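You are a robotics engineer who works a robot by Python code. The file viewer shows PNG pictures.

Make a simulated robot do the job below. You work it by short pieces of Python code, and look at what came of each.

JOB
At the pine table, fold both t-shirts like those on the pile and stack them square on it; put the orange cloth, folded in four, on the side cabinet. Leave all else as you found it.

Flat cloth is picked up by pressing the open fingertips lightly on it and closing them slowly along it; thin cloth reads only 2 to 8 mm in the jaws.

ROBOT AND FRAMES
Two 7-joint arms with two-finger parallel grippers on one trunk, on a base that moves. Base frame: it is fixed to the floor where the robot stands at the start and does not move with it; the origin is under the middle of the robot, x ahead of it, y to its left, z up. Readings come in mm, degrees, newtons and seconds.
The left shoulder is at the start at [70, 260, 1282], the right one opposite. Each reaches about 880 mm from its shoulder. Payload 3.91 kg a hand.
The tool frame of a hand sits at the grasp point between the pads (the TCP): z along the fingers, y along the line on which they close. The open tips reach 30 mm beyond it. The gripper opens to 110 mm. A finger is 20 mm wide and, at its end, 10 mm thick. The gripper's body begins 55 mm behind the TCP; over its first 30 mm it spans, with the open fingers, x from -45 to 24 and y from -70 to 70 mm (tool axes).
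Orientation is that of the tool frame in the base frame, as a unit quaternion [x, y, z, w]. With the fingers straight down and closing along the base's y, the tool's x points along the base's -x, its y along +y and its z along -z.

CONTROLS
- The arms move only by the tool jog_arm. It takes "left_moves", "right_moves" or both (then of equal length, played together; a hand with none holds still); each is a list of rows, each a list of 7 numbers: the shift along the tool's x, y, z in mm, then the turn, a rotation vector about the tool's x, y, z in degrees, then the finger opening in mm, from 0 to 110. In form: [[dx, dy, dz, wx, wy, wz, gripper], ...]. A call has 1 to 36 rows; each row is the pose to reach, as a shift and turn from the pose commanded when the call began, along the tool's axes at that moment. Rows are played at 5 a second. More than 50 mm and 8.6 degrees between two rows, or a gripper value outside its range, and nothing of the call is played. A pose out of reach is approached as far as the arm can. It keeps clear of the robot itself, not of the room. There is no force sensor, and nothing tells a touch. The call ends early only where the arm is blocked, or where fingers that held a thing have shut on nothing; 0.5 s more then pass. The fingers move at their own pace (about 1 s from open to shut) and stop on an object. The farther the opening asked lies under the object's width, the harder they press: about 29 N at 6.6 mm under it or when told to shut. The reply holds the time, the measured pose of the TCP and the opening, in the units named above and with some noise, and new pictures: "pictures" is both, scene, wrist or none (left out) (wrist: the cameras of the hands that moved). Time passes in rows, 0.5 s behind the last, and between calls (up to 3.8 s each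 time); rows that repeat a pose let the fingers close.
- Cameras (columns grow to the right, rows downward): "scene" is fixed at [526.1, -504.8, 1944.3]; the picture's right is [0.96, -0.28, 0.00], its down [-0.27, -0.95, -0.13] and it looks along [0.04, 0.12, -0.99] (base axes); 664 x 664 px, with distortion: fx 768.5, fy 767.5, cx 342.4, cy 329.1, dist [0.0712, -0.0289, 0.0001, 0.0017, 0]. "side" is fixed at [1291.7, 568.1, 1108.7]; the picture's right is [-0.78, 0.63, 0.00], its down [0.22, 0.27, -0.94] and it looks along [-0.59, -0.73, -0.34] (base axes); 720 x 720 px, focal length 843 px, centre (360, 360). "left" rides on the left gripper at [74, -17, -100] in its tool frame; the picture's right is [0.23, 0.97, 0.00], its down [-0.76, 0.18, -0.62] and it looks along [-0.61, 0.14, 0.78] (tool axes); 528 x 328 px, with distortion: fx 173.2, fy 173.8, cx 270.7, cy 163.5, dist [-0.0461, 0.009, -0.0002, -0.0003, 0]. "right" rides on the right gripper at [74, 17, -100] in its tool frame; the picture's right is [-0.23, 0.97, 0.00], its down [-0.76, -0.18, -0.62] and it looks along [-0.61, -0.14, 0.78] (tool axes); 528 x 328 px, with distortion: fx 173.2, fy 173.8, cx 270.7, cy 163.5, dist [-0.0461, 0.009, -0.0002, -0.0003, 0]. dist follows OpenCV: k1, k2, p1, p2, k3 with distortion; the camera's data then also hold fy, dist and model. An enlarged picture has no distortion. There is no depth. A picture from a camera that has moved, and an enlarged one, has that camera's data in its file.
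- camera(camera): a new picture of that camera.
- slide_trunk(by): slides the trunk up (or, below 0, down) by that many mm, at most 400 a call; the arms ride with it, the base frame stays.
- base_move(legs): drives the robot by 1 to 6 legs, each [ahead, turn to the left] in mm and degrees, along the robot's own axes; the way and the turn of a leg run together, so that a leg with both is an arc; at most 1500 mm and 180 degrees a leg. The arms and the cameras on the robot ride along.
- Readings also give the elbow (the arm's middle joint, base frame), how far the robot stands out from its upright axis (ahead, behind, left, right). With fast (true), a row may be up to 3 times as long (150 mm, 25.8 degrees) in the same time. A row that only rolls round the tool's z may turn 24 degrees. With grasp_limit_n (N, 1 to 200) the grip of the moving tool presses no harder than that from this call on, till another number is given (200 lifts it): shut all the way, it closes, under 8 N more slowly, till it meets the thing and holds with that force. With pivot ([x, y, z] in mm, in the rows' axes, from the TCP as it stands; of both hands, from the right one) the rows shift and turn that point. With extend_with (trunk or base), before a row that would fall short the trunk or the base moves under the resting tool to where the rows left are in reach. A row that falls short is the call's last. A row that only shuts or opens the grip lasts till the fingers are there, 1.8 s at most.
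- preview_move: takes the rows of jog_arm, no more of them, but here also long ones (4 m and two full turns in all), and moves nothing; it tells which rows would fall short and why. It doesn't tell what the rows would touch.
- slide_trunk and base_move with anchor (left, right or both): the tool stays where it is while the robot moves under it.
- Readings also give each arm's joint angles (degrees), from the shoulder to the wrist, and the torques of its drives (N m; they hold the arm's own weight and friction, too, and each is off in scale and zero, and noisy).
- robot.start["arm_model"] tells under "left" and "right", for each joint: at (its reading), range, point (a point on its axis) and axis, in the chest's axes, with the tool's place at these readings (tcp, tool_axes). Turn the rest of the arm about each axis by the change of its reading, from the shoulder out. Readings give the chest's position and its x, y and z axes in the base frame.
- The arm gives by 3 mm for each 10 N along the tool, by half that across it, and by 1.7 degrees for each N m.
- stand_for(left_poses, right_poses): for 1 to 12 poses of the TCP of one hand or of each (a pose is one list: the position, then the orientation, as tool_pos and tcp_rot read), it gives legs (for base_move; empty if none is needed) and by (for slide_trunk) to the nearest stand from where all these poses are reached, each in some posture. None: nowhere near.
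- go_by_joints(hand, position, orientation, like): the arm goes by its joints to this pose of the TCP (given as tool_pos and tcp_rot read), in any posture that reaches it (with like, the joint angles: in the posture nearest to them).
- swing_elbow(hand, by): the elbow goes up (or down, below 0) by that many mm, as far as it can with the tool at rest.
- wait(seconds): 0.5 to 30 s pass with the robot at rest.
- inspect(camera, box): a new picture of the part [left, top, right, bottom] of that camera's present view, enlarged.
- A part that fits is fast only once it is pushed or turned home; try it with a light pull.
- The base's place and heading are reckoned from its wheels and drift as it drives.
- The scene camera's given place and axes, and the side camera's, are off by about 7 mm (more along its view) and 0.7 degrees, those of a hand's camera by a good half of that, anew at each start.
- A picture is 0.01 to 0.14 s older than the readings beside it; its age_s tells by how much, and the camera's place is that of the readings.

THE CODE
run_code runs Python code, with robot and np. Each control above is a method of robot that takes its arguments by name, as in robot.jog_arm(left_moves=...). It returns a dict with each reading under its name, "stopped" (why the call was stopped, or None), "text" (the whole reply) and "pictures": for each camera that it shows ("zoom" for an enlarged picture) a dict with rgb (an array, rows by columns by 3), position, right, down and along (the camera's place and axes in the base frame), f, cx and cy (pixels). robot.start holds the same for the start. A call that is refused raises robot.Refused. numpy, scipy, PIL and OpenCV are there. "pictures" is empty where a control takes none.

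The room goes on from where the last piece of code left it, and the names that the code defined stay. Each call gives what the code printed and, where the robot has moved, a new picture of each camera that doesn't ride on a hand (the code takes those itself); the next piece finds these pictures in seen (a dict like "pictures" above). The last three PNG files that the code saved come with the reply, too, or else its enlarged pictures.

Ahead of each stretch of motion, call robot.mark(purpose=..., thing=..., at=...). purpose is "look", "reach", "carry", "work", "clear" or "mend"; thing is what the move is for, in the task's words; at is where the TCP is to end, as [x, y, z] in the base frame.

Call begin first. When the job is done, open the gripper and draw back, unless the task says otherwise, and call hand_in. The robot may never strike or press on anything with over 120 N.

Request:
begin()

```text
The code runs in /workdir/runs/start0.
time_s: 0.0
left_tool_pos: [314.7, -36.8, 815.1]
left_tcp_rot: [0.0, 1.0, 0.0, 0.0]
left_gripper_width: 110.0
left_joint angles: [4.4, -7.6, -47.8, 104.4, -4.8, -112.9, 52.6]
left_joint torques: [7.45, -8.87, 0.19, 6.63, 0.1, 0.13, 0.06]
left_elbow: [119.0, 187.0, 913.0]
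right_tool_pos: [349.4, -395.2, 725.6]
right_tcp_rot: [0.0, 1.0, 0.0, 0.0]
right_gripper_width: 110.0
right_joint angles: [20.5, 52.5, -49.4, 97.5, -71.0, -37.6, 113.7]
right_joint torques: [10.14, 10.87, 7.4, 3.27, 0.06, -0.07, 0.08]
right_elbow: [176.0, -546.0, 1056.0]
trunk travel left (down, up): [-792.0, 148.0]
robot x, y, heading: [-0.4, 7.0, -0.1]
stands out: [420.0, 280.0, 320.0, 630.0]
chest position: [0.1, -0.3, 1282.4]
chest axes: [[1.0, 0.0, -0.0001], [0.0, 1.0, 0.0002], [0.0001, -0.0002, 1.0]]
at 0 s; pictures: scene, side
```

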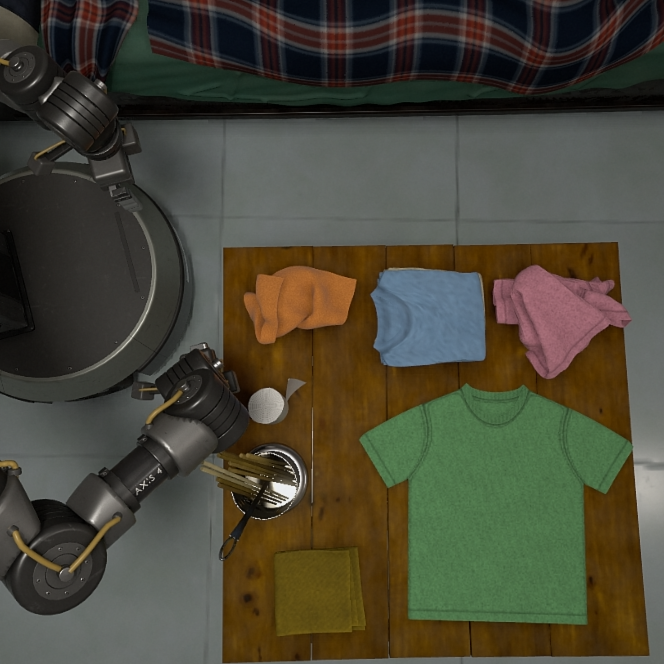

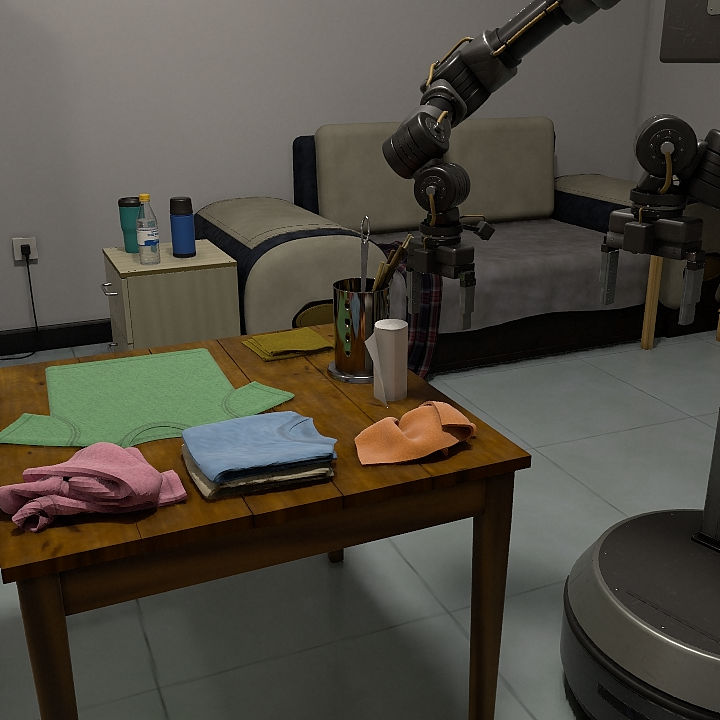

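```python
import numpy as np, cv2, json
from PIL import Image
print(robot.start.keys())
print(robot.start['arm_model'])
for k,v in robot.start['pictures'].items():
    print(k,{a:b for a,b in v.items() if a!='rgb'})
r=robot.inspect(camera='scene',box=[350,240,510,400]); Image.fromarray(r['pictures']['zoom']['rgb']).save('z1.png')
print({a:b for a,b in r['pictures']['zoom'].items() if a!='rgb'})
r=robot.inspect(camera='side',box=[160,370,360,530]); Image.fromarray(r['pictures']['zoom']['rgb']).save('z2.png')
r=robot.inspect(camera='scene',box=[480,240,640,400]); Image.fromarray(r['pictures']['zoom']['rgb']).save('z3.png')
```

```text
dict_keys(['stopped', 'text', 'time_s', 'left_tool_pos', 'left_tcp_rot', 'left_gripper_width', 'left_joint angles', 'left_joint torques', 'left_elbow', 'right_tool_pos', 'right_tcp_rot', 'right_gripper_width', 'right_joint angles', 'right_joint torques', 'right_elbow', 'trunk travel left (down, up)', 'robot x, y, heading', 'stands out', 'chest position', 'chest axes', 'pictures', 'arm_model'])
{'left': {'at': [4.36, -7.61, -47.76, 104.36, -4.8, -112.92, 52.6], 'range': [[-66.0, 170.0], [-23.0, 147.0], [-147.0, 147.0], [2.0, 144.0], [-84.0, 84.0], [-115.0, 115.0], [-172.0, 172.0]], 'point': [[69.9, 188.1, 0.0], [69.9, 260.4, 0.0], [78.4, 245.4, -112.2], [118.9, 187.5, -369.3], [271.0, 20.5, -307.5], [314.3, -36.2, -277.2], [314.4, -36.2, -332.2]], 'axis': [[0.0, -1.0, 0.0002], [0.9971, 0.0, 0.076], [-0.0754, 0.1326, 0.9883], [-0.745, -0.6663, 0.0326], [-0.2374, 0.3105, 0.9204], [-0.7945, -0.6073, -0.0001], [-0.001, 0.0011, 1.0]], 'slides': [False, False, False, False, False, False, False], 'tcp': [314.5, -36.4, -467.2], 'tool_axes': [[-1.0, 0.0002, -0.001], [0.0002, 1.0, -0.0011], [0.001, -0.0011, -1.0]]}, 'right': {'at': [20.5, 52.49, -49.36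, 97.48, -71.0, -37.56, 113.7], 'range': [[-66.0, 170.0], [-23.0, 147.0], [-147.0, 147.0], [2.0, 144.0], [-84.0, 84.0], [-115.0, 115.0], [-172.0, 172.0]], 'point': [[69.9, -187.5, 0.1], [69.9, -259.9, 0.1], [94.1, -349.9, -64.6], [176.0, -545.7, -226.0], [368.3, -438.0, -305.0], [349.3, -394.7, -366.5], [349.3, -394.8, -421.5]], 'axis': [[0.0, -1.0, 0.0002], [-0.9367, -0.0001, -0.3502], [0.2133, -0.7934, -0.5702], [0.5299, -0.3964, 0.7497], [0.3184, -0.7264, -0.6091], [0.9157, 0.4017, -0.0005], [-0.0002, -0.0008, -1.0]], 'slides': [False, False, False, False, False, False, False], 'tcp': [349.3, -394.9, -556.5], 'tool_axes': [[-1.0, 0.0002, 0.0002], [0.0002, 1.0, -0.0008], [-0.0002, -0.0008, -1.0]]}}
scene {'position': array([ 526.1, -504.8, 1944.3]), 'right': array([ 0.9613, -0.2754,  0.    ]), 'down': array([-0.2731, -0.9533, -0.1291]), 'along': array([ 0.0356,  0.1241, -0.9916]), 'f': 768.5, 'cx': 342.4, 'cy': 329.1, 'fy': 767.5, 'dist': array([ 0.0712, -0.0289,  0.0001,  0.0017,  0.    ]), 'model': 'radial', 'age_s': 0.095}
right {'position': array([ 275. , -378.4,  826.2]), 'right': array([2.267e-01, 9.740e-01, 5.000e-04]), 'down': array([ 0.762 , -0.1777,  0.6228]), 'along': array([ 0.6067, -0.1407, -0.7824]), 'f': 173.2, 'cx': 270.7, 'cy': 163.5, 'fy': 173.8, 'dist': array([-0.0461,  0.009 , -0.0002, -0.0003,  0.    ]), 'model': 'radial', 'age_s': 0.1}
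left {'position': array([240.5, -54.4, 914.4]), 'right': array([-2.277e-01,  9.737e-01,  1.000e-04]), 'down': array([0.7611, 0.1778, 0.6238]), 'along': array([ 0.6075,  0.1421, -0.7816]), 'f': 173.2, 'cx': 270.7, 'cy': 163.5, 'fy': 173.8, 'dist': array([-0.0461,  0.009 , -0.0002, -0.0003,  0.    ]), 'model': 'radial', 'age_s': 0.098}
side {'position': array([1291.7,  568.1, 1108.7]), 'right': array([-0.7804,  0.6253,  0.    ]), 'down': array([ 0.2153,  0.2687, -0.9388]), 'along': array([-0.5871, -0.7326, -0.3443]), 'f': 842.9, 'cx': 360.0, 'cy': 360.0, 'age_s': 0.087}
{'position': array([ 526.1, -504.8, 1944.3]), 'right': array([ 0.9613, -0.2754,  0.    ]), 'down': array([-0.2731, -0.9533, -0.1291]), 'along': array([ 0.0356,  0.1241, -0.9916]), 'f': 3187.9, 'cx': -29.9, 'cy': 369.6, 'age_s': 0.095}
at 0 s; pictures: z1.png, z2.png, z3.png
```

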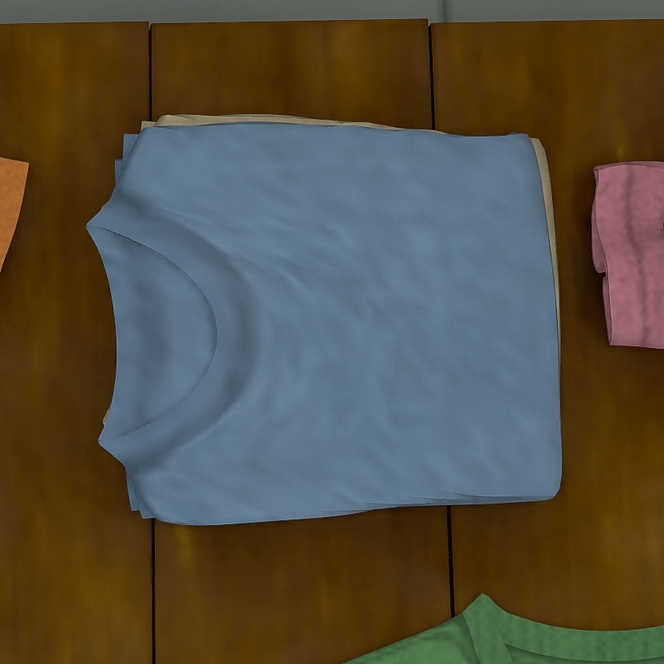

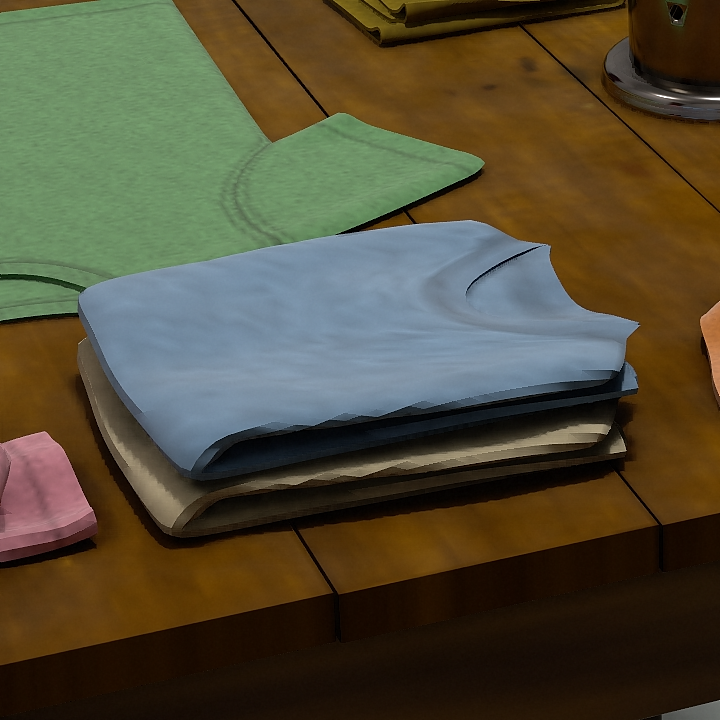

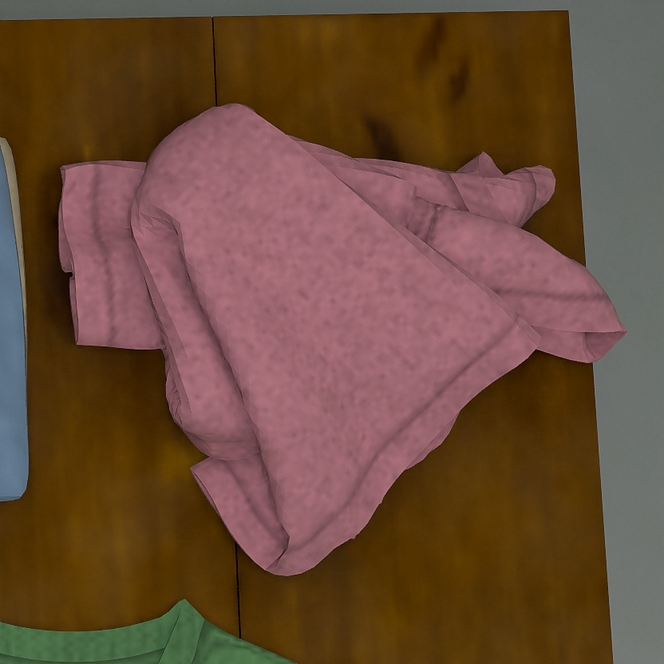

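```python
def zoom(cam,box,fn):
    r=robot.inspect(camera=cam,box=box); p=r['pictures']['zoom']; Image.fromarray(p['rgb']).save(fn); return p
zg=zoom('scene',[345,355,645,655],'z1.png')
zo=zoom('scene',[230,240,370,380],'z2.png')
zc=zoom('side',[80,160,280,360],'z3.png')
```

```text
at 0 s; pictures: z1.png, z2.png, z3.png
```

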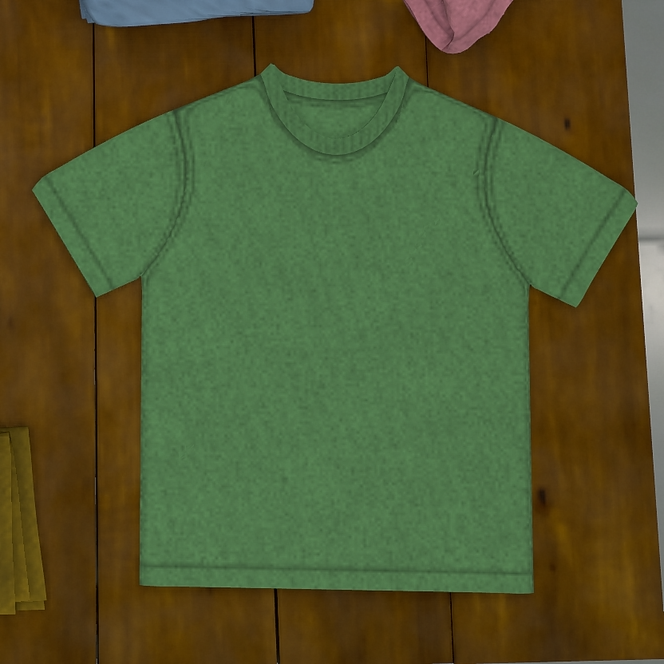

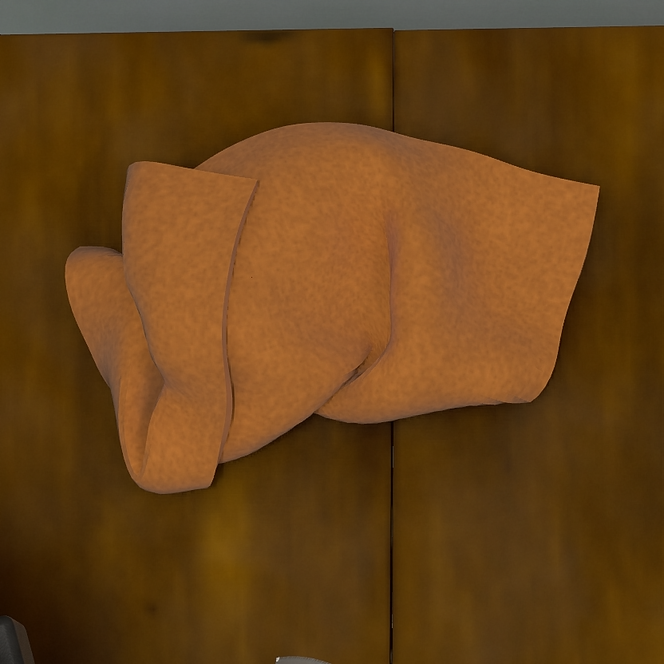

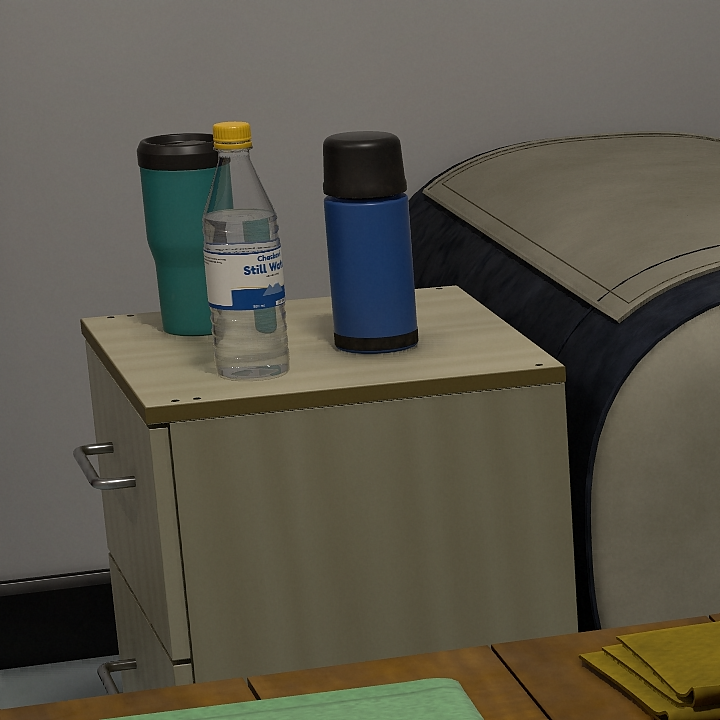

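```python
zp=zoom('side',[0,400,200,600],'z1.png')
zo2=zoom('side',[335,360,495,520],'z2.png')
a=robot.camera(camera='left')['pictures']['left']; b=robot.camera(camera='right')['pictures']['right']
Image.fromarray(np.vstack([a['rgb'],b['rgb']])).resize((1056,1312),Image.LANCZOS).save('z3.png')
```

```text
at 0 s; pictures: z1.png, z2.png, z3.png
```

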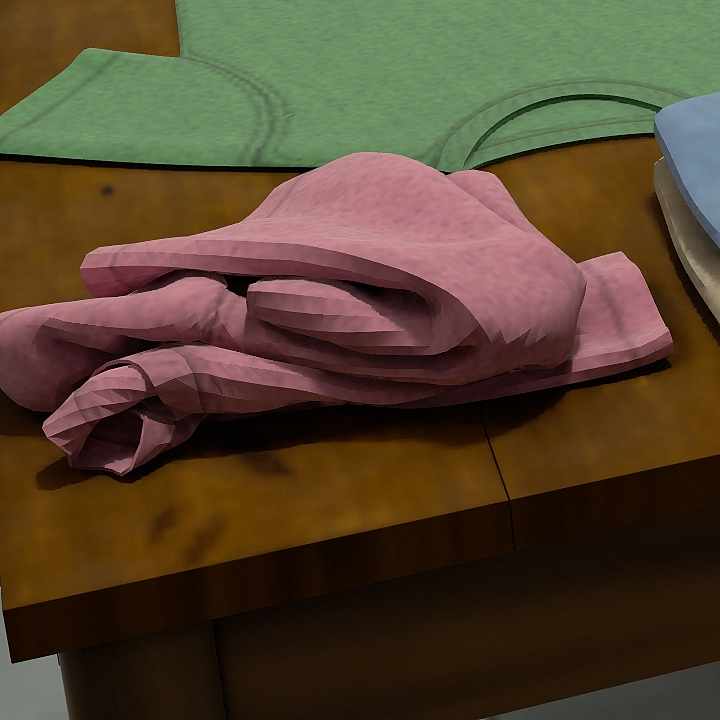

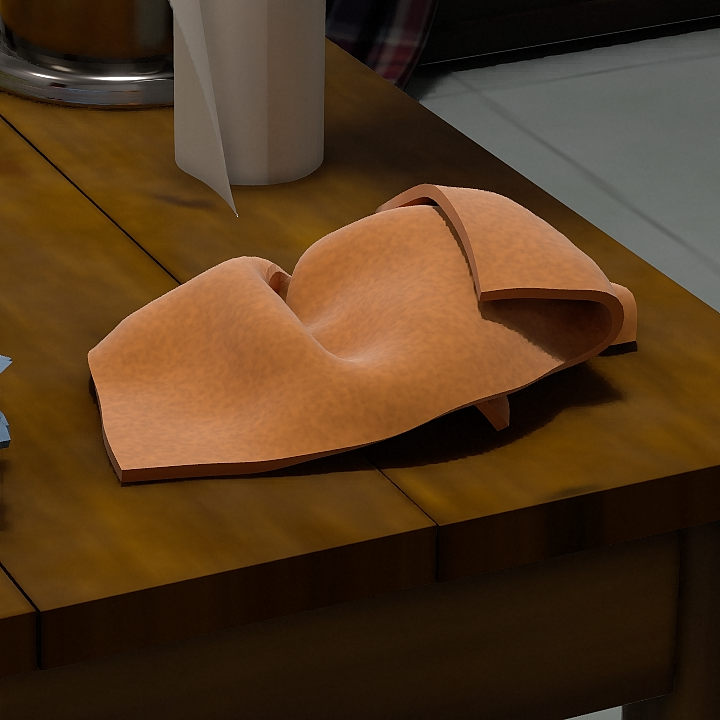

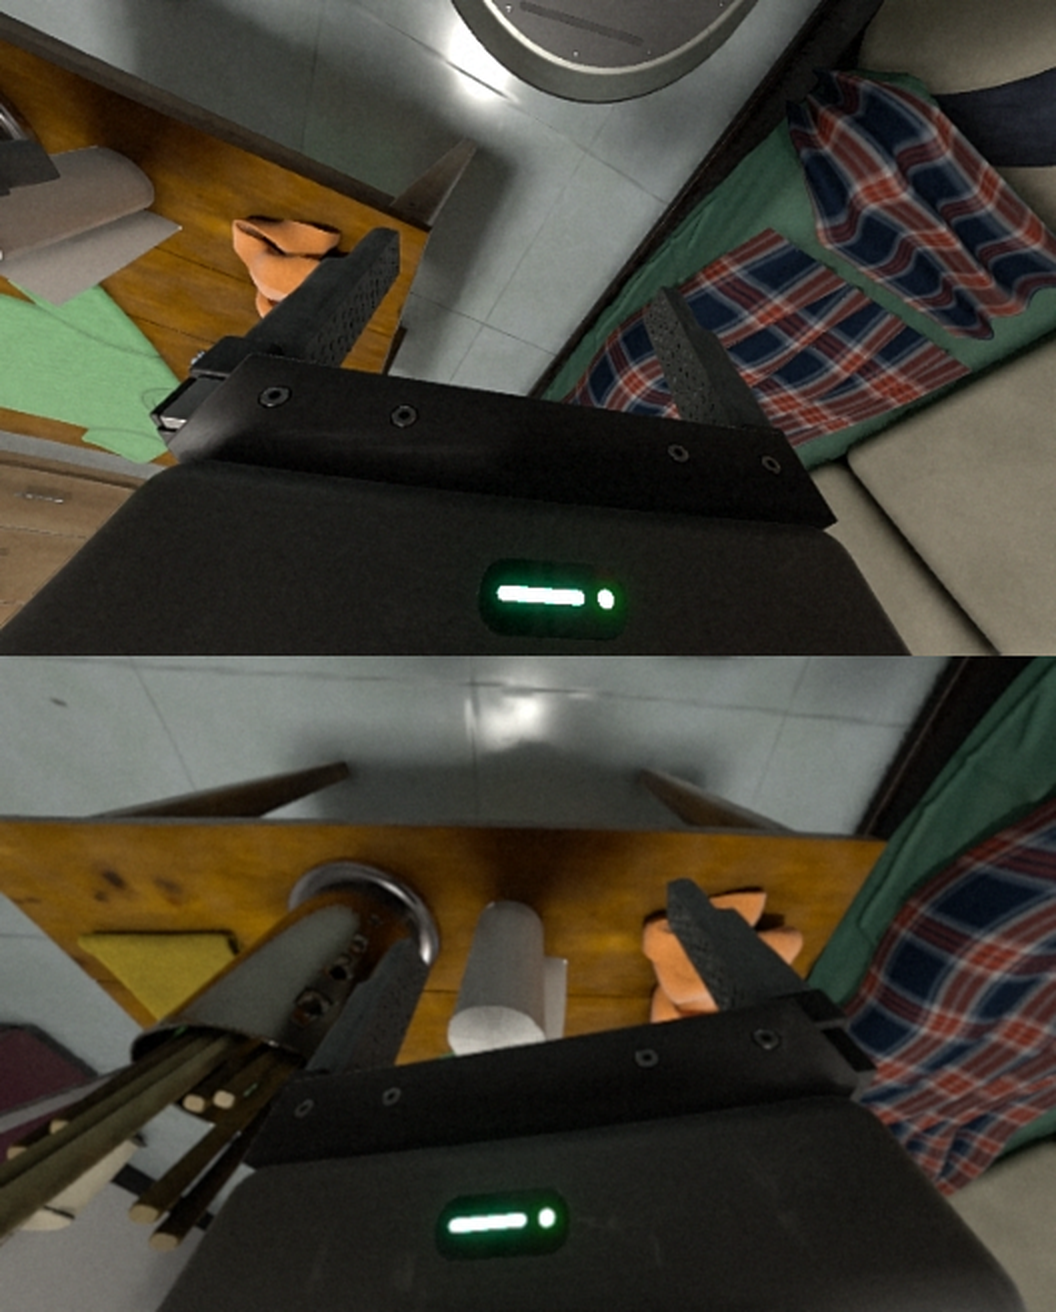

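```python
from scipy.spatial.transform import Rotation as R, Slerp
SC=robot.start['pictures']['scene']; SD=robot.start['pictures']['side']
def ray(p,u,v):
    fx=p['f']; fy=p.get('fy',fx)
    if 'dist' in p and p['dist'] is not None:
        K=np.array([[fx,0,p['cx']],[0,fy,p['cy']],[0,0,1.]])
        x,y=cv2.undistortPointsIter(np.array([[[u,v]]],float),K,np.array(p['dist'],float),None,None,(3,50,1e-9))[0,0]
    else:
        x,y=(u-p['cx'])/fx,(v-p['cy'])/fy
    d=x*np.array(p['right'])+y*np.array(p['down'])+np.array(p['along'])
    return np.array(p['position'],float),d/np.linalg.norm(d)
def onz(p,u,v,z):
    o,d=ray(p,u,v); return o+d*(z-o[2])/d[2]
def proj(p,X):
    X=np.atleast_2d(X)-np.array(p['position']); c=np.stack([X@np.array(p['right']),X@np.array(p['down']),X@np.array(p['along'])],1)
    fx=p['f']; fy=p.get('fy',fx)
    K=np.array([[fx,0,p['cx']],[0,fy,p['cy']],[0,0,1.]])
    D=np.array(p['dist'],float) if 'dist' in p else np.zeros(5)
    return cv2.projectPoints(c.astype(float),np.zeros(3),np.zeros(3),K,D)[0][:,0]
def tri(*obs):
    A=np.zeros((3,3)); b=np.zeros(3); rs=[]
    for p,u,v in obs:
        o,d=ray(p,u,v); M=np.eye(3)-np.outer(d,d); A+=M; b+=M@o; rs.append((o,M))
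    X=np.linalg.solve(A,b); return X.round(1),[round(float(np.linalg.norm(M@(X-o))),1) for o,M in rs]
print('corner NL',tri((SC,224,247),(SD,531,456)))
print('corner FL',tri((SC,618,242),(SD,2,569)))
print('hem L',tri((SC,408,619),(SD,207,348)))
print('hem R',tri((SC,587,623),(SD,46,367)))
print('sleeve',tri((SC,360,439),(SD,294,395)))
print('sleeve',tri((SC,389,488),(SD,254,382)))
print('roll top',tri((SC,267,405),(SD,391,324)))
print('pile collar',tri((SC,371,294),(SD,337,440)),tri((SC,374,346),(SD,312,418)))
print('handle top',tri((SC,222,558),(SD,366,216)))
print('orange corner',tri((SC,356,279),(SD,362,464)))
```

```text
corner NL (array([ 411.7, -128.6,  560.9]), [4.4, 4.4])
corner FL (array([1101. , -315.5,  562. ]), [1.2, 1.2])
hem L (array([ 545.5, -845.5,  558.2]), [0.2, 0.2])
hem R (array([ 834.8, -930.9,  561.5]), [1.6, 1.6])
sleeve (array([ 552.5, -530.8,  561.6]), [1.3, 1.3])
sleeve (array([ 575.8, -625.3,  561.8]), [1.1, 1.1])
roll top (array([ 420.2, -434.6,  685.4]), [1.8, 1.8])
pile collar (array([ 642.6, -290.4,  594.2]), [2.1, 2.1]) (array([ 621.5, -380.8,  590.6]), [1.7, 1.7])
handle top (array([ 314.9, -631. ,  823.7]), [1.3, 1.3])
orange corner (array([ 627. , -252.3,  566.8]), [2.8, 2.8])
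at 0 s; pictures: none, as the robot has not moved
```

```python
ZT=560.
cs=[onz(SC,*uv,ZT) for uv in [(223.5,247),(618,242),(650,655),(223,662)]]
for c in cs: print(c.round(1))
for i in range(4):
    d=cs[(i+1)%4]-cs[i]; print(np.linalg.norm(d).round(1),np.degrees(np.arctan2(d[1],d[0])).round(2))
# shirt
def zz(p,pts,z=ZT+3): return np.array([onz(p,u,v,z) for u,v in pts])
G=zz(zg,[(272,64),(398,66),(178,109),(497,117),(33,189),(637,203),(98,297),(578,307),(142,277),(529,285),(140,585),(534,593)])
print(G.round(0))
for a,b in [(0,1),(2,3),(4,5),(8,9),(10,11),(0,10),(1,11),(8,10),(9,11)]:
    d=G[b]-G[a]; print(a,b,np.linalg.norm(d).round(1),np.degrees(np.arctan2(d[1],d[0])).round(1))
# cabinet corners at different heights
for z in [450,500,550,600,650]:
    C=np.array([onz(zc,u,v,z) for u,v in [(81,319),(146,408),(565,365),(456,286)]])
    print(z,C[:,:2].round(0).tolist(),[np.linalg.norm(C[i]-C[(i+1)%4]).round(0) for i in range(4)])
```

```text
[ 407.5 -124.8  560. ]
[1103.  -315.7  560. ]
[  921.1 -1007.9   560. ]
[ 223.2 -824.4  560. ]
721.2 -15.35
715.8 -104.73
721.6 165.27
723.5 75.24
[[ 762. -488.  563.]
 [ 859. -517.  563.]
 [ 680. -501.  563.]
 [ 923. -578.  563.]
 [ 550. -530.  563.]
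 [1009. -673.  563.]
 [ 576. -626.  563.]
 [ 938. -737.  563.]
 [ 614. -620.  563.]
 [ 906. -710.  563.]
 [ 546. -844.  563.]
 [ 836. -934.  563.]]
0 1 101.2 -16.9
2 3 255.2 -17.4
4 5 480.2 -17.3
8 9 305.7 -17.2
10 11 304.3 -17.1
0 10 417.2 -121.3
1 11 417.2 -93.1
8 10 234.2 -107.0
9 11 233.9 -107.3
450 [[164.0, -2301.0], [261.0, -1925.0], [-108.0, -1835.0], [-201.0, -2207.0]] [np.float64(388.0), np.float64(381.0), np.float64(383.0), np.float64(377.0)]
500 [[249.0, -2083.0], [340.0, -1736.0], [-2.0, -1652.0], [-88.0, -1996.0]] [np.float64(358.0), np.float64(352.0), np.float64(354.0), np.float64(348.0)]
550 [[335.0, -1865.0], [418.0, -1547.0], [104.0, -1470.0], [26.0, -1786.0]] [np.float64(329.0), np.float64(323.0), np.float64(325.0), np.float64(319.0)]
600 [[421.0, -1647.0], [496.0, -1357.0], [210.0, -1288.0], [139.0, -1575.0]] [np.float64(300.0), np.float64(294.0), np.float64(296.0), np.float64(291.0)]
650 [[506.0, -1430.0], [574.0, -1168.0], [317.0, -1105.0], [252.0, -1364.0]] [np.float64(270.0), np.float64(265.0), np.float64(267.0), np.float64(262.0)]
at 0 s; pictures: none, as the robot has not moved
```

```python
import time; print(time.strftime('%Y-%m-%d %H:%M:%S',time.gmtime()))
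TH=np.radians(-15.0); O=np.array([409.,-126.,0.])
EA=np.array([np.cos(TH),np.sin(TH),0]); EB=np.array([-np.sin(TH),np.cos(TH),0]); EZ=np.array([0,0,1.])
def T2W(a,b,z=ZT): return O+a*EA+b*EB+z*EZ     # table frame: a east, b north (table spans a 0..720, b -720..0)
def W2T(X): X=np.asarray(X,float)-O; return np.stack([X@EA,X@EB,X[...,2]],-1)
def ortho(p,a0,a1,b0,b1,z,s=1.0,grid=100,lab=True):
    A,B=np.meshgrid(np.arange(a0,a1,1/s),np.arange(b1,b0,-1/s))
    X=O+A[...,None]*EA+B[...,None]*EB+z*EZ
    Y=X-np.array(p['position']); cz=Y@np.array(p['along']); x=(Y@np.array(p['right']))/cz; y=(Y@np.array(p['down']))/cz
    r2=x*x+y*y
    if 'dist' in p:
        k1,k2,p1,p2,k3=p['dist']; k=1+k1*r2+k2*r2*r2+k3*r2**3
        x,y=x*k+2*p1*x*y+p2*(r2+2*x*x),y*k+p1*(r2+2*y*y)+2*p2*x*y
    u=x*p['f']+p['cx']; v=y*p.get('fy',p['f'])+p['cy']; bad=(cz<=1)|(r2>5); u[bad]=-10; v[bad]=-10
    im=cv2.remap(np.ascontiguousarray(p['rgb']),u.astype(np.float32),v.astype(np.float32),cv2.INTER_CUBIC)
    if grid:
        ov=im.copy()
        for g in np.arange(np.ceil(a0/grid)*grid,a1,grid):
            c=int(round((g-a0)*s)); cv2.line(ov,(c,0),(c,im.shape[0]),(255,255,255),1)
        for g in np.arange(np.ceil(b0/grid)*grid,b1,grid):
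            c=int(round((b1-g)*s)); cv2.line(ov,(0,c),(im.shape[1],c),(255,255,255),1)
        im=cv2.addWeighted(im,0.8,ov,0.2,0)
        if lab:
            for g in np.arange(np.ceil(a0/grid)*grid,a1,grid):
                cv2.putText(im,str(int(g)),(int((g-a0)*s)+2,12),0,0.4,(255,255,0),1)
            for g in np.arange(np.ceil(b0/grid)*grid,b1,grid):
                cv2.putText(im,str(int(g)),(2,int((b1-g)*s)-2),0,0.4,(255,255,0),1)
    return im
def sv(im,fn): Image.fromarray(im).save(fn)
ims=[ortho(p,-1600,2000,-2400,1000,0,0.2,400) for p in (SC,SD,a,b)]
sv(np.vstack([np.hstack(ims[:2]),np.hstack(ims[2:])]),'z1.png')
sv(ortho(SC,-40,780,-760,40,ZT+3,1.3,50),'z2.png')
print(W2T([0,0,0]))
```

```text
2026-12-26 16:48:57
Traceback (most recent call last):
  File "code6", line 31, in <module>
    ims=[ortho(p,-1600,2000,-2400,1000,0,0.2,400) for p in (SC,SD,a,b)]
         ~~~~~^^^^^^^^^^^^^^^^^^^^^^^^^^^^^^^^^^^
  File "code6", line 10, in ortho
    Y=X-np.array(p['position']); cz=Y@np.array(p['along']); x=(Y@np.array(p['right']))/cz; y=(Y@np.array(p['down']))/cz
                 ~^^^^^^^^^^^^
TypeError: 'int' object is not subscriptable
at 0 s; pictures: none, as the robot has not moved
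```

```python
def cam(n): return robot.camera(camera=n)['pictures'][n]
LC0=cam('left'); RC0=cam('right')
ims=[ortho(p,-1600,2000,-2400,1000,0,0.2,400) for p in (SC,SD,LC0,RC0)]
sv(np.vstack([np.hstack(ims[:2]),np.hstack(ims[2:])]),'z1.png')
sv(ortho(SC,-40,780,-760,40,ZT+3,1.3,50),'z2.png')
print(W2T([0,0,0]))
```

```text
[-427.67486264   15.84966467    0.        ]
at 0 s; pictures: z1.png, z2.png
```

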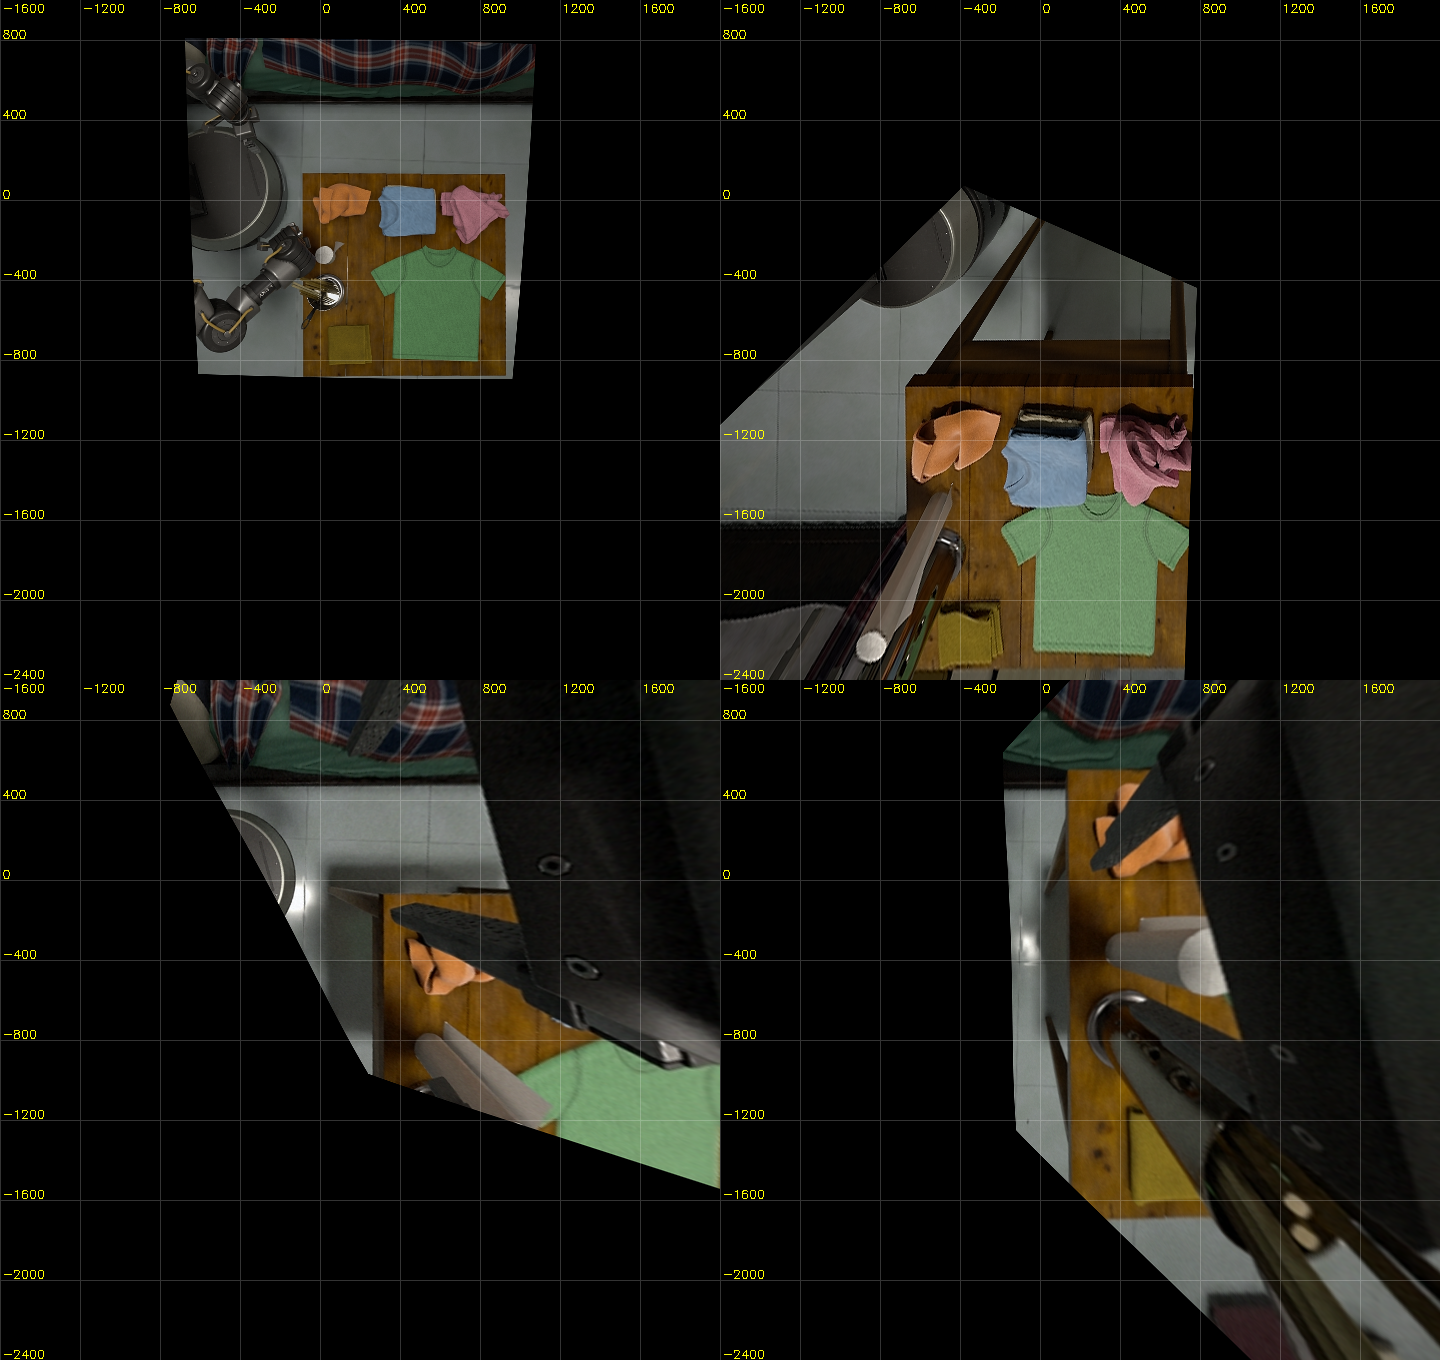

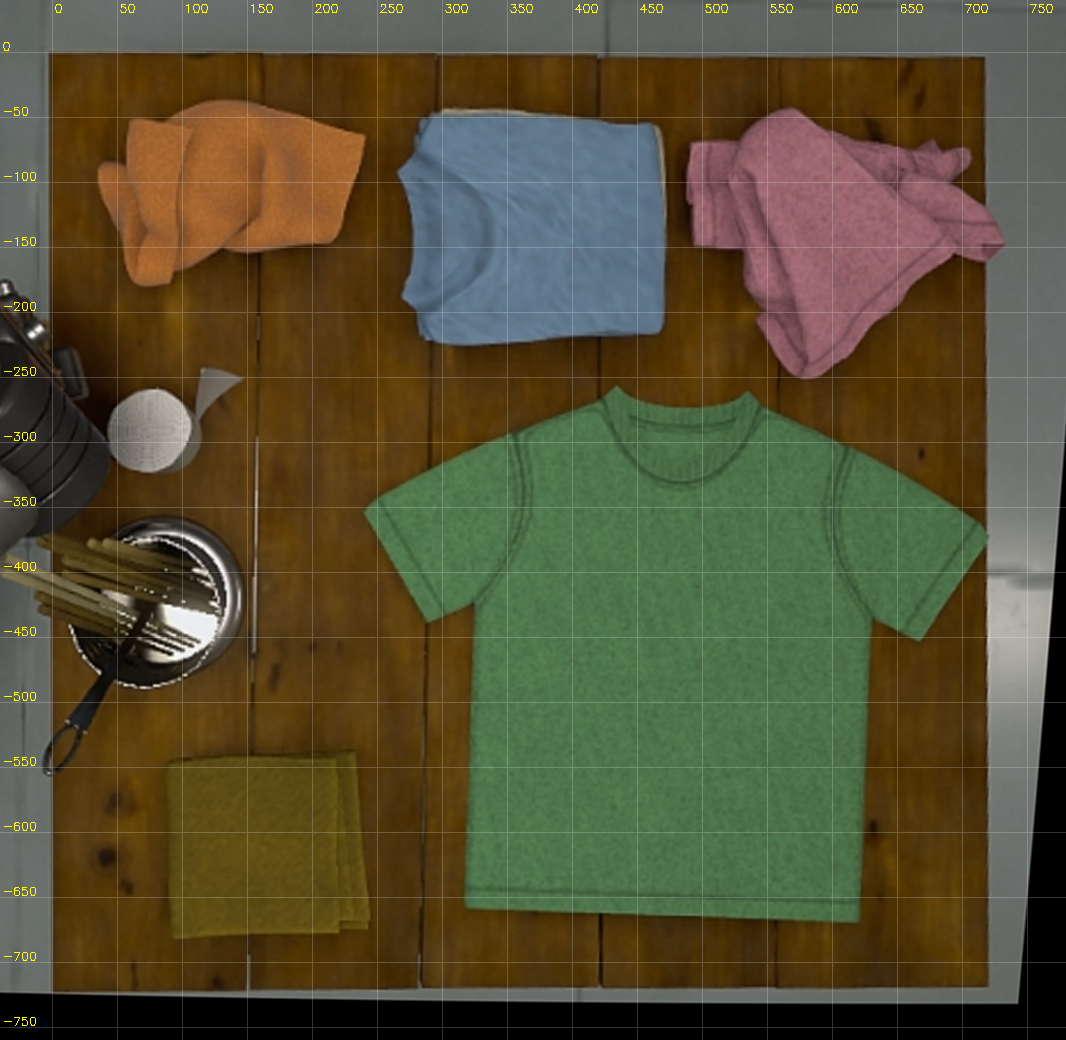

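```python
AM=robot.start['arm_model']
from scipy.optimize import least_squares
def fk(h,q,full=False):
    m=AM[h]; Rm=np.eye(3); t=np.zeros(3); pts=[]
    for i in range(7):
        ax=np.array(m['axis'][i]); ax/=np.linalg.norm(ax); p=np.array(m['point'][i])
        pts.append(Rm@p+t)
        Ri=R.from_rotvec(ax*np.radians(q[i]-m['at'][i])).as_matrix()
        t=Rm@(p-Ri@p)+t; Rm=Rm@Ri
    P=Rm@np.array(m['tcp'])+t; Q=Rm@np.array(m['tool_axes']).T
    return (P,Q,pts) if full else (P,Q)
for h in ('left','right'):
    P,Q,pts=fk(h,[0]*7,True); print(h,P.round(0),Q.round(2),np.array(pts).round(0))
# east side things from left wrist camera
for uv in [(0,231),(30,236),(60,242),(75,244)]:
    print(uv,W2T(onz(LC0,*uv,0)).round(0))
# chest box bottom, column
for uv in [(660,60),(718,62),(700,538),(720,200)]:
    o,d=ray(SD,*uv); s=-(o[:2]@d[:2])/(d[:2]@d[:2]); print(uv,(o+s*d).round(0))
for uv in [(430,376),(640,342),(647,349),(0,360),(335,560),(480,720)]:
    print(uv,W2T(onz(SD,*uv,0)).round(0))
p=zoom('left',[0,170,130,300],'z1.png'); p2=zoom('right',[0,150,130,280],'z2.png'); p3=zoom('side',[420,0,720,300],'z3.png')
```

```text
left [  70.  260. -878.] [[-1.  0.  0.]
 [ 0.  1. -0.]
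 [-0. -0. -1.]] [[  70.  188.    0.]
 [  70.  260.   -0.]
 [  70.  260. -114.]
 [ 101.  260. -378.]
 [  70.  260. -610.]
 [  70.  260. -688.]
 [  70.  260. -743.]]
right [  70. -260. -878.] [[-1. -0.  0.]
 [-0.  1. -0.]
 [-0. -0. -1.]] [[  70. -188.    0.]
 [  70. -260.    0.]
 [  70. -260. -113.]
 [ 101. -260. -378.]
 [  70. -260. -610.]
 [  70. -260. -688.]
 [  70. -260. -743.]]
(0, 231) [ 2637. -1742.     0.]
(30, 236) [ 2627. -1498.     0.]
(60, 242) [ 2629. -1228.     0.]
(75, 244) [ 2595. -1076.     0.]
(660, 60) [ 120. -186. 1096.]
(718, 62) [  69. -123. 1093.]
(700, 538) [ 28. -57. 308.]
(720, 200) [ 53. -98. 895.]
(430, 376) [ -708. -1612.     0.]
(640, 342) [-1668. -1607.     0.]
(647, 349) [-1634. -1528.     0.]
(0, 360) [  717. -2422.     0.]
(335, 560) [  52. -659.    0.]
(480, 720) [  5. -94.   0.]
at 0 s; pictures: z1.png, z2.png, z3.png
```

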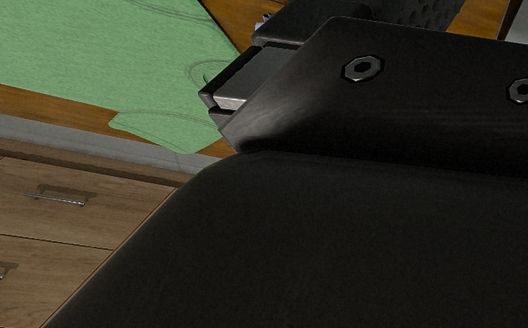

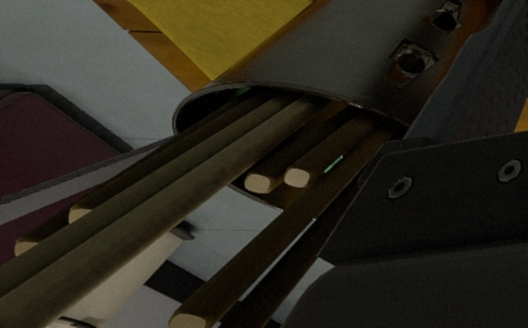

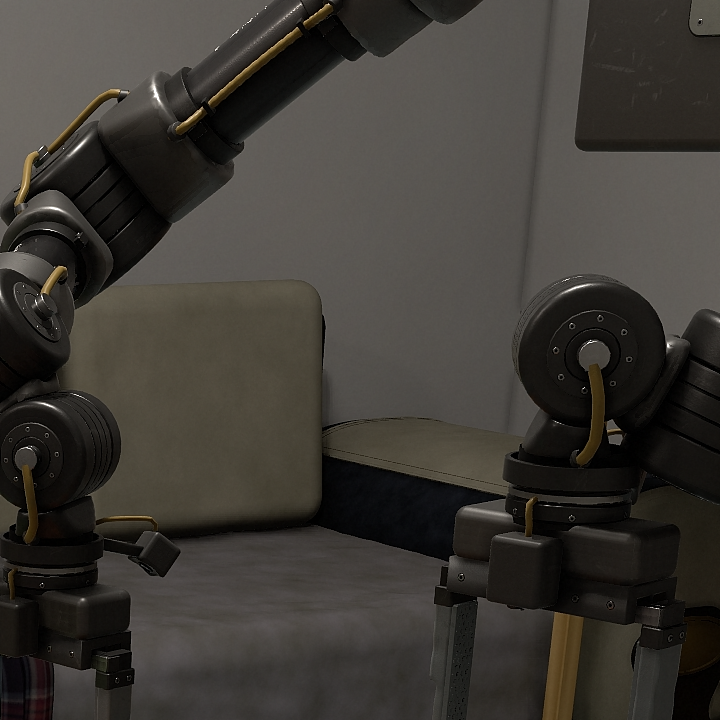

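```python
def Rz(d): return R.from_euler('z',d,degrees=True).as_matrix()
R0=np.diag([-1.,1,-1])
CAL={'O':O.copy(),'th':-15.0}          # table frame -> robot's reported base frame
def t2r(P,Q=None):
    M=Rz(CAL['th']); p=CAL['O']+M@np.asarray(P,float)
    return p if Q is None else (p,M@Q)
def r2t(P,Q=None):
    M=Rz(CAL['th']).T; p=M@(np.asarray(P,float)-CAL['O'])
    return p if Q is None else (p,M@Q)
def camT(p,fixed):
    q=dict(p); M=Rz(-15.0 if fixed else CAL['th']).T; o=O if fixed else CAL['O']
    q['position']=M@(np.array(p['position'])-o)
    for k in ('right','down','along'): q[k]=M@np.array(p[k])
    return q
def ori(psi,tilt=0,tdir=0):
    # fingers down, hand heading psi; then the fingers lean by tilt toward the direction tdir (table frame, degrees)
    d=np.array([np.cos(np.radians(tdir)),np.sin(np.radians(tdir)),0]); ax=np.cross([0,0,-1.],d)
    return R.from_rotvec(ax*np.radians(tilt)).as_matrix()@Rz(psi)@R0
LAST=robot.start; CMD={}
def meas(h,r=None):
    r=r or LAST; return np.array(r[h+'_tool_pos'],float),R.from_quat(r[h+'_tcp_rot']).as_matrix()
def resync(hs=('left','right')):
    for h in hs:
        P,Q=meas(h); CMD[h]=[P,Q,CMD[h][2] if h in CMD else 110.]
resync()
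def cur(h):
    P,Q=r2t(CMD[h][0],CMD[h][1]); return P,Q,CMD[h][2]
def rows_of(h,path):
    P0,Q0,_=CMD[h]; out=[]
    for P,Q,g in path:
        P,Q=t2r(P,Q)
        out.append([*map(float,Q0.T@(P-P0)),*map(float,np.degrees(R.from_matrix(Q0.T@Q).as_rotvec())),float(np.clip(g,0,110))])
    return out
def status(r=None):
    r=r or LAST
    for h in ('left','right'):
        P,Q=r2t(*meas(h,r)); c=cur(h)
        print(h,'tcp',P.round(1),'err',(P-c[0]).round(1),'ang',round(float(np.degrees(R.from_matrix(c[1].T@Q).magnitude())),1),'w',r[h+'_gripper_width'],'q',np.round(r[h+'_joint angles']).astype(int).tolist(),'elb',r2t(r[h+'_elbow']).round(0))
    print('t',r['time_s'],'chest',r2t(r['chest position']).round(0),'stopped',r['stopped'])
def play(L=None,Rr=None,quiet=False,**kw):
    global LAST
    n=max(len(L or []),len(Rr or []))
    paths={h:(list(p)+[p[-1]]*(n-len(p))) for h,p in (('left',L),('right',Rr)) if p}
    for i in range(0,n,36):
        args={h+'_moves':rows_of(h,p[i:i+36]) for h,p in paths.items()}
        r=robot.jog_arm(**args,**kw); LAST=r
        for h,p in paths.items():
            P,Q,g=p[i:i+36][-1]; P,Q=t2r(P,Q); CMD[h]=[P,Q,g]
        if r['stopped']:
            print('STOPPED:',r['stopped']); print(r['text']); status(); resync(list(paths)); return r
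    if not quiet: status()
    return r
def prev(L=None,Rr=None):
    n=max(len(L or []),len(Rr or []))
    paths={h:(list(p)+[p[-1]]*(n-len(p))) for h,p in (('left',L),('right',Rr)) if p}
    idx=np.unique(np.round(np.linspace(0,n-1,min(n,36))).astype(int))
    r=robot.preview_move(**{h+'_moves':rows_of(h,[p[i] for i in idx]) for h,p in paths.items()}); print(r['text']); return r
from scipy.interpolate import PchipInterpolator, CubicSpline
def curve(ways):
    # ways: list of (P,Q,g) at equal parameter steps; returns f(s), s in 0..len-1
    k=np.arange(len(ways)); Ps=np.array([w[0] for w in ways],float); gs=np.array([w[2] for w in ways],float)
    qs=R.from_matrix(np.array([w[1] for w in ways])).as_quat()
    for i in range(1,len(qs)):
        if qs[i]@qs[i-1]<0: qs[i]*=-1
    fp=PchipInterpolator(k,Ps); fq=PchipInterpolator(k,qs); fg=PchipInterpolator(k,gs)
    return lambda s:(fp(s),R.from_quat(fq(s)).as_matrix(),float(fg(s)))
def sample(fs,S,v=40,w=7.5,ease=True,gv=25):
    # fs: list of f(s); common timing, v mm per row, w degrees per row
    ss=np.linspace(0,S,600); c=np.zeros(len(ss)-1)
    for f in fs:
        X=[f(s) for s in ss]; P=np.array([x[0] for x in X]); Q=R.from_matrix(np.array([x[1] for x in X])); g=np.array([x[2] for x in X])
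        vv=np.array([v(s) for s in ss[1:]]) if callable(v) else v
        c=np.maximum.reduce([c,np.linalg.norm(np.diff(P,axis=0),axis=1)/vv,np.degrees((Q[:-1].inv()*Q[1:]).magnitude())/w,np.abs(np.diff(g))/gv])
    C=np.r_[0,np.cumsum(c+1e-9)]; n=max(1,int(np.ceil(C[-1]+(1.2 if ease else 0))))
    wt=np.ones(n)
    if ease and n>=3: wt[0]=0.5; wt[-1]=0.35
    t=np.cumsum(wt)/wt.sum()*C[-1]
    return [[f(min(S,s)) for s in np.interp(t,C,ss)] for f in fs]
def plan(L=None,Rr=None,start=None,**kw):
    hs=[(h,p) for h,p in (('left',L),('right',Rr)) if p]
    fs=[curve([(start[h] if start else cur(h))]+list(p)) for h,p in hs]
    out=dict(zip([h for h,_ in hs],sample(fs,len(hs[0][1]),**kw)))
    return out.get('left'),out.get('right')
def mark(purpose,thing,at): robot.mark(purpose=purpose,thing=thing,at=[float(x) for x in t2r(at)])
Qd=R0.copy()
def RB(x,y,z,Q=Qd,g=50): 
    P,Q=r2t([x,y,z],Q); return (P,Q,g)
Qt=ori(0,20,0)
pl,pr=plan([RB(335,20,860,ori(0,10,0),85),RB(400,150,900,Qt,50)],[RB(352,-370,850,ori(0,5,0),85),RB(400,-170,900,Qt,50)])
print(len(pl)); prev(pl,pr)
print(r2t([315,-631,824]), [r2t(x).round(0) for x in ([349,-395,725],[420,-434,685])])
```

```text
10
left hand would fall short: row 4, 5 (row 4: joint 6 at its end (1 is at the shoulder); short by 24.0 mm and 2.0 degrees; another posture of the arm reaches the last pose; with extend_with the robot looks for a place from which the rows are in reach)
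right hand would fall short: row 7, 8, 9, 10 (row 7: joint 5, 7 at its end (1 is at the shoulder); short by 30.0 mm and 2.0 degrees; another posture of the arm reaches the last pose; with extend_with the robot looks for a place from which the rows are in reach)
[  39.90659011 -512.12153252  824.        ] [array([  12., -275.,  725.]), array([  90., -295.,  685.])]
at 0 s; pictures: scene, side
```

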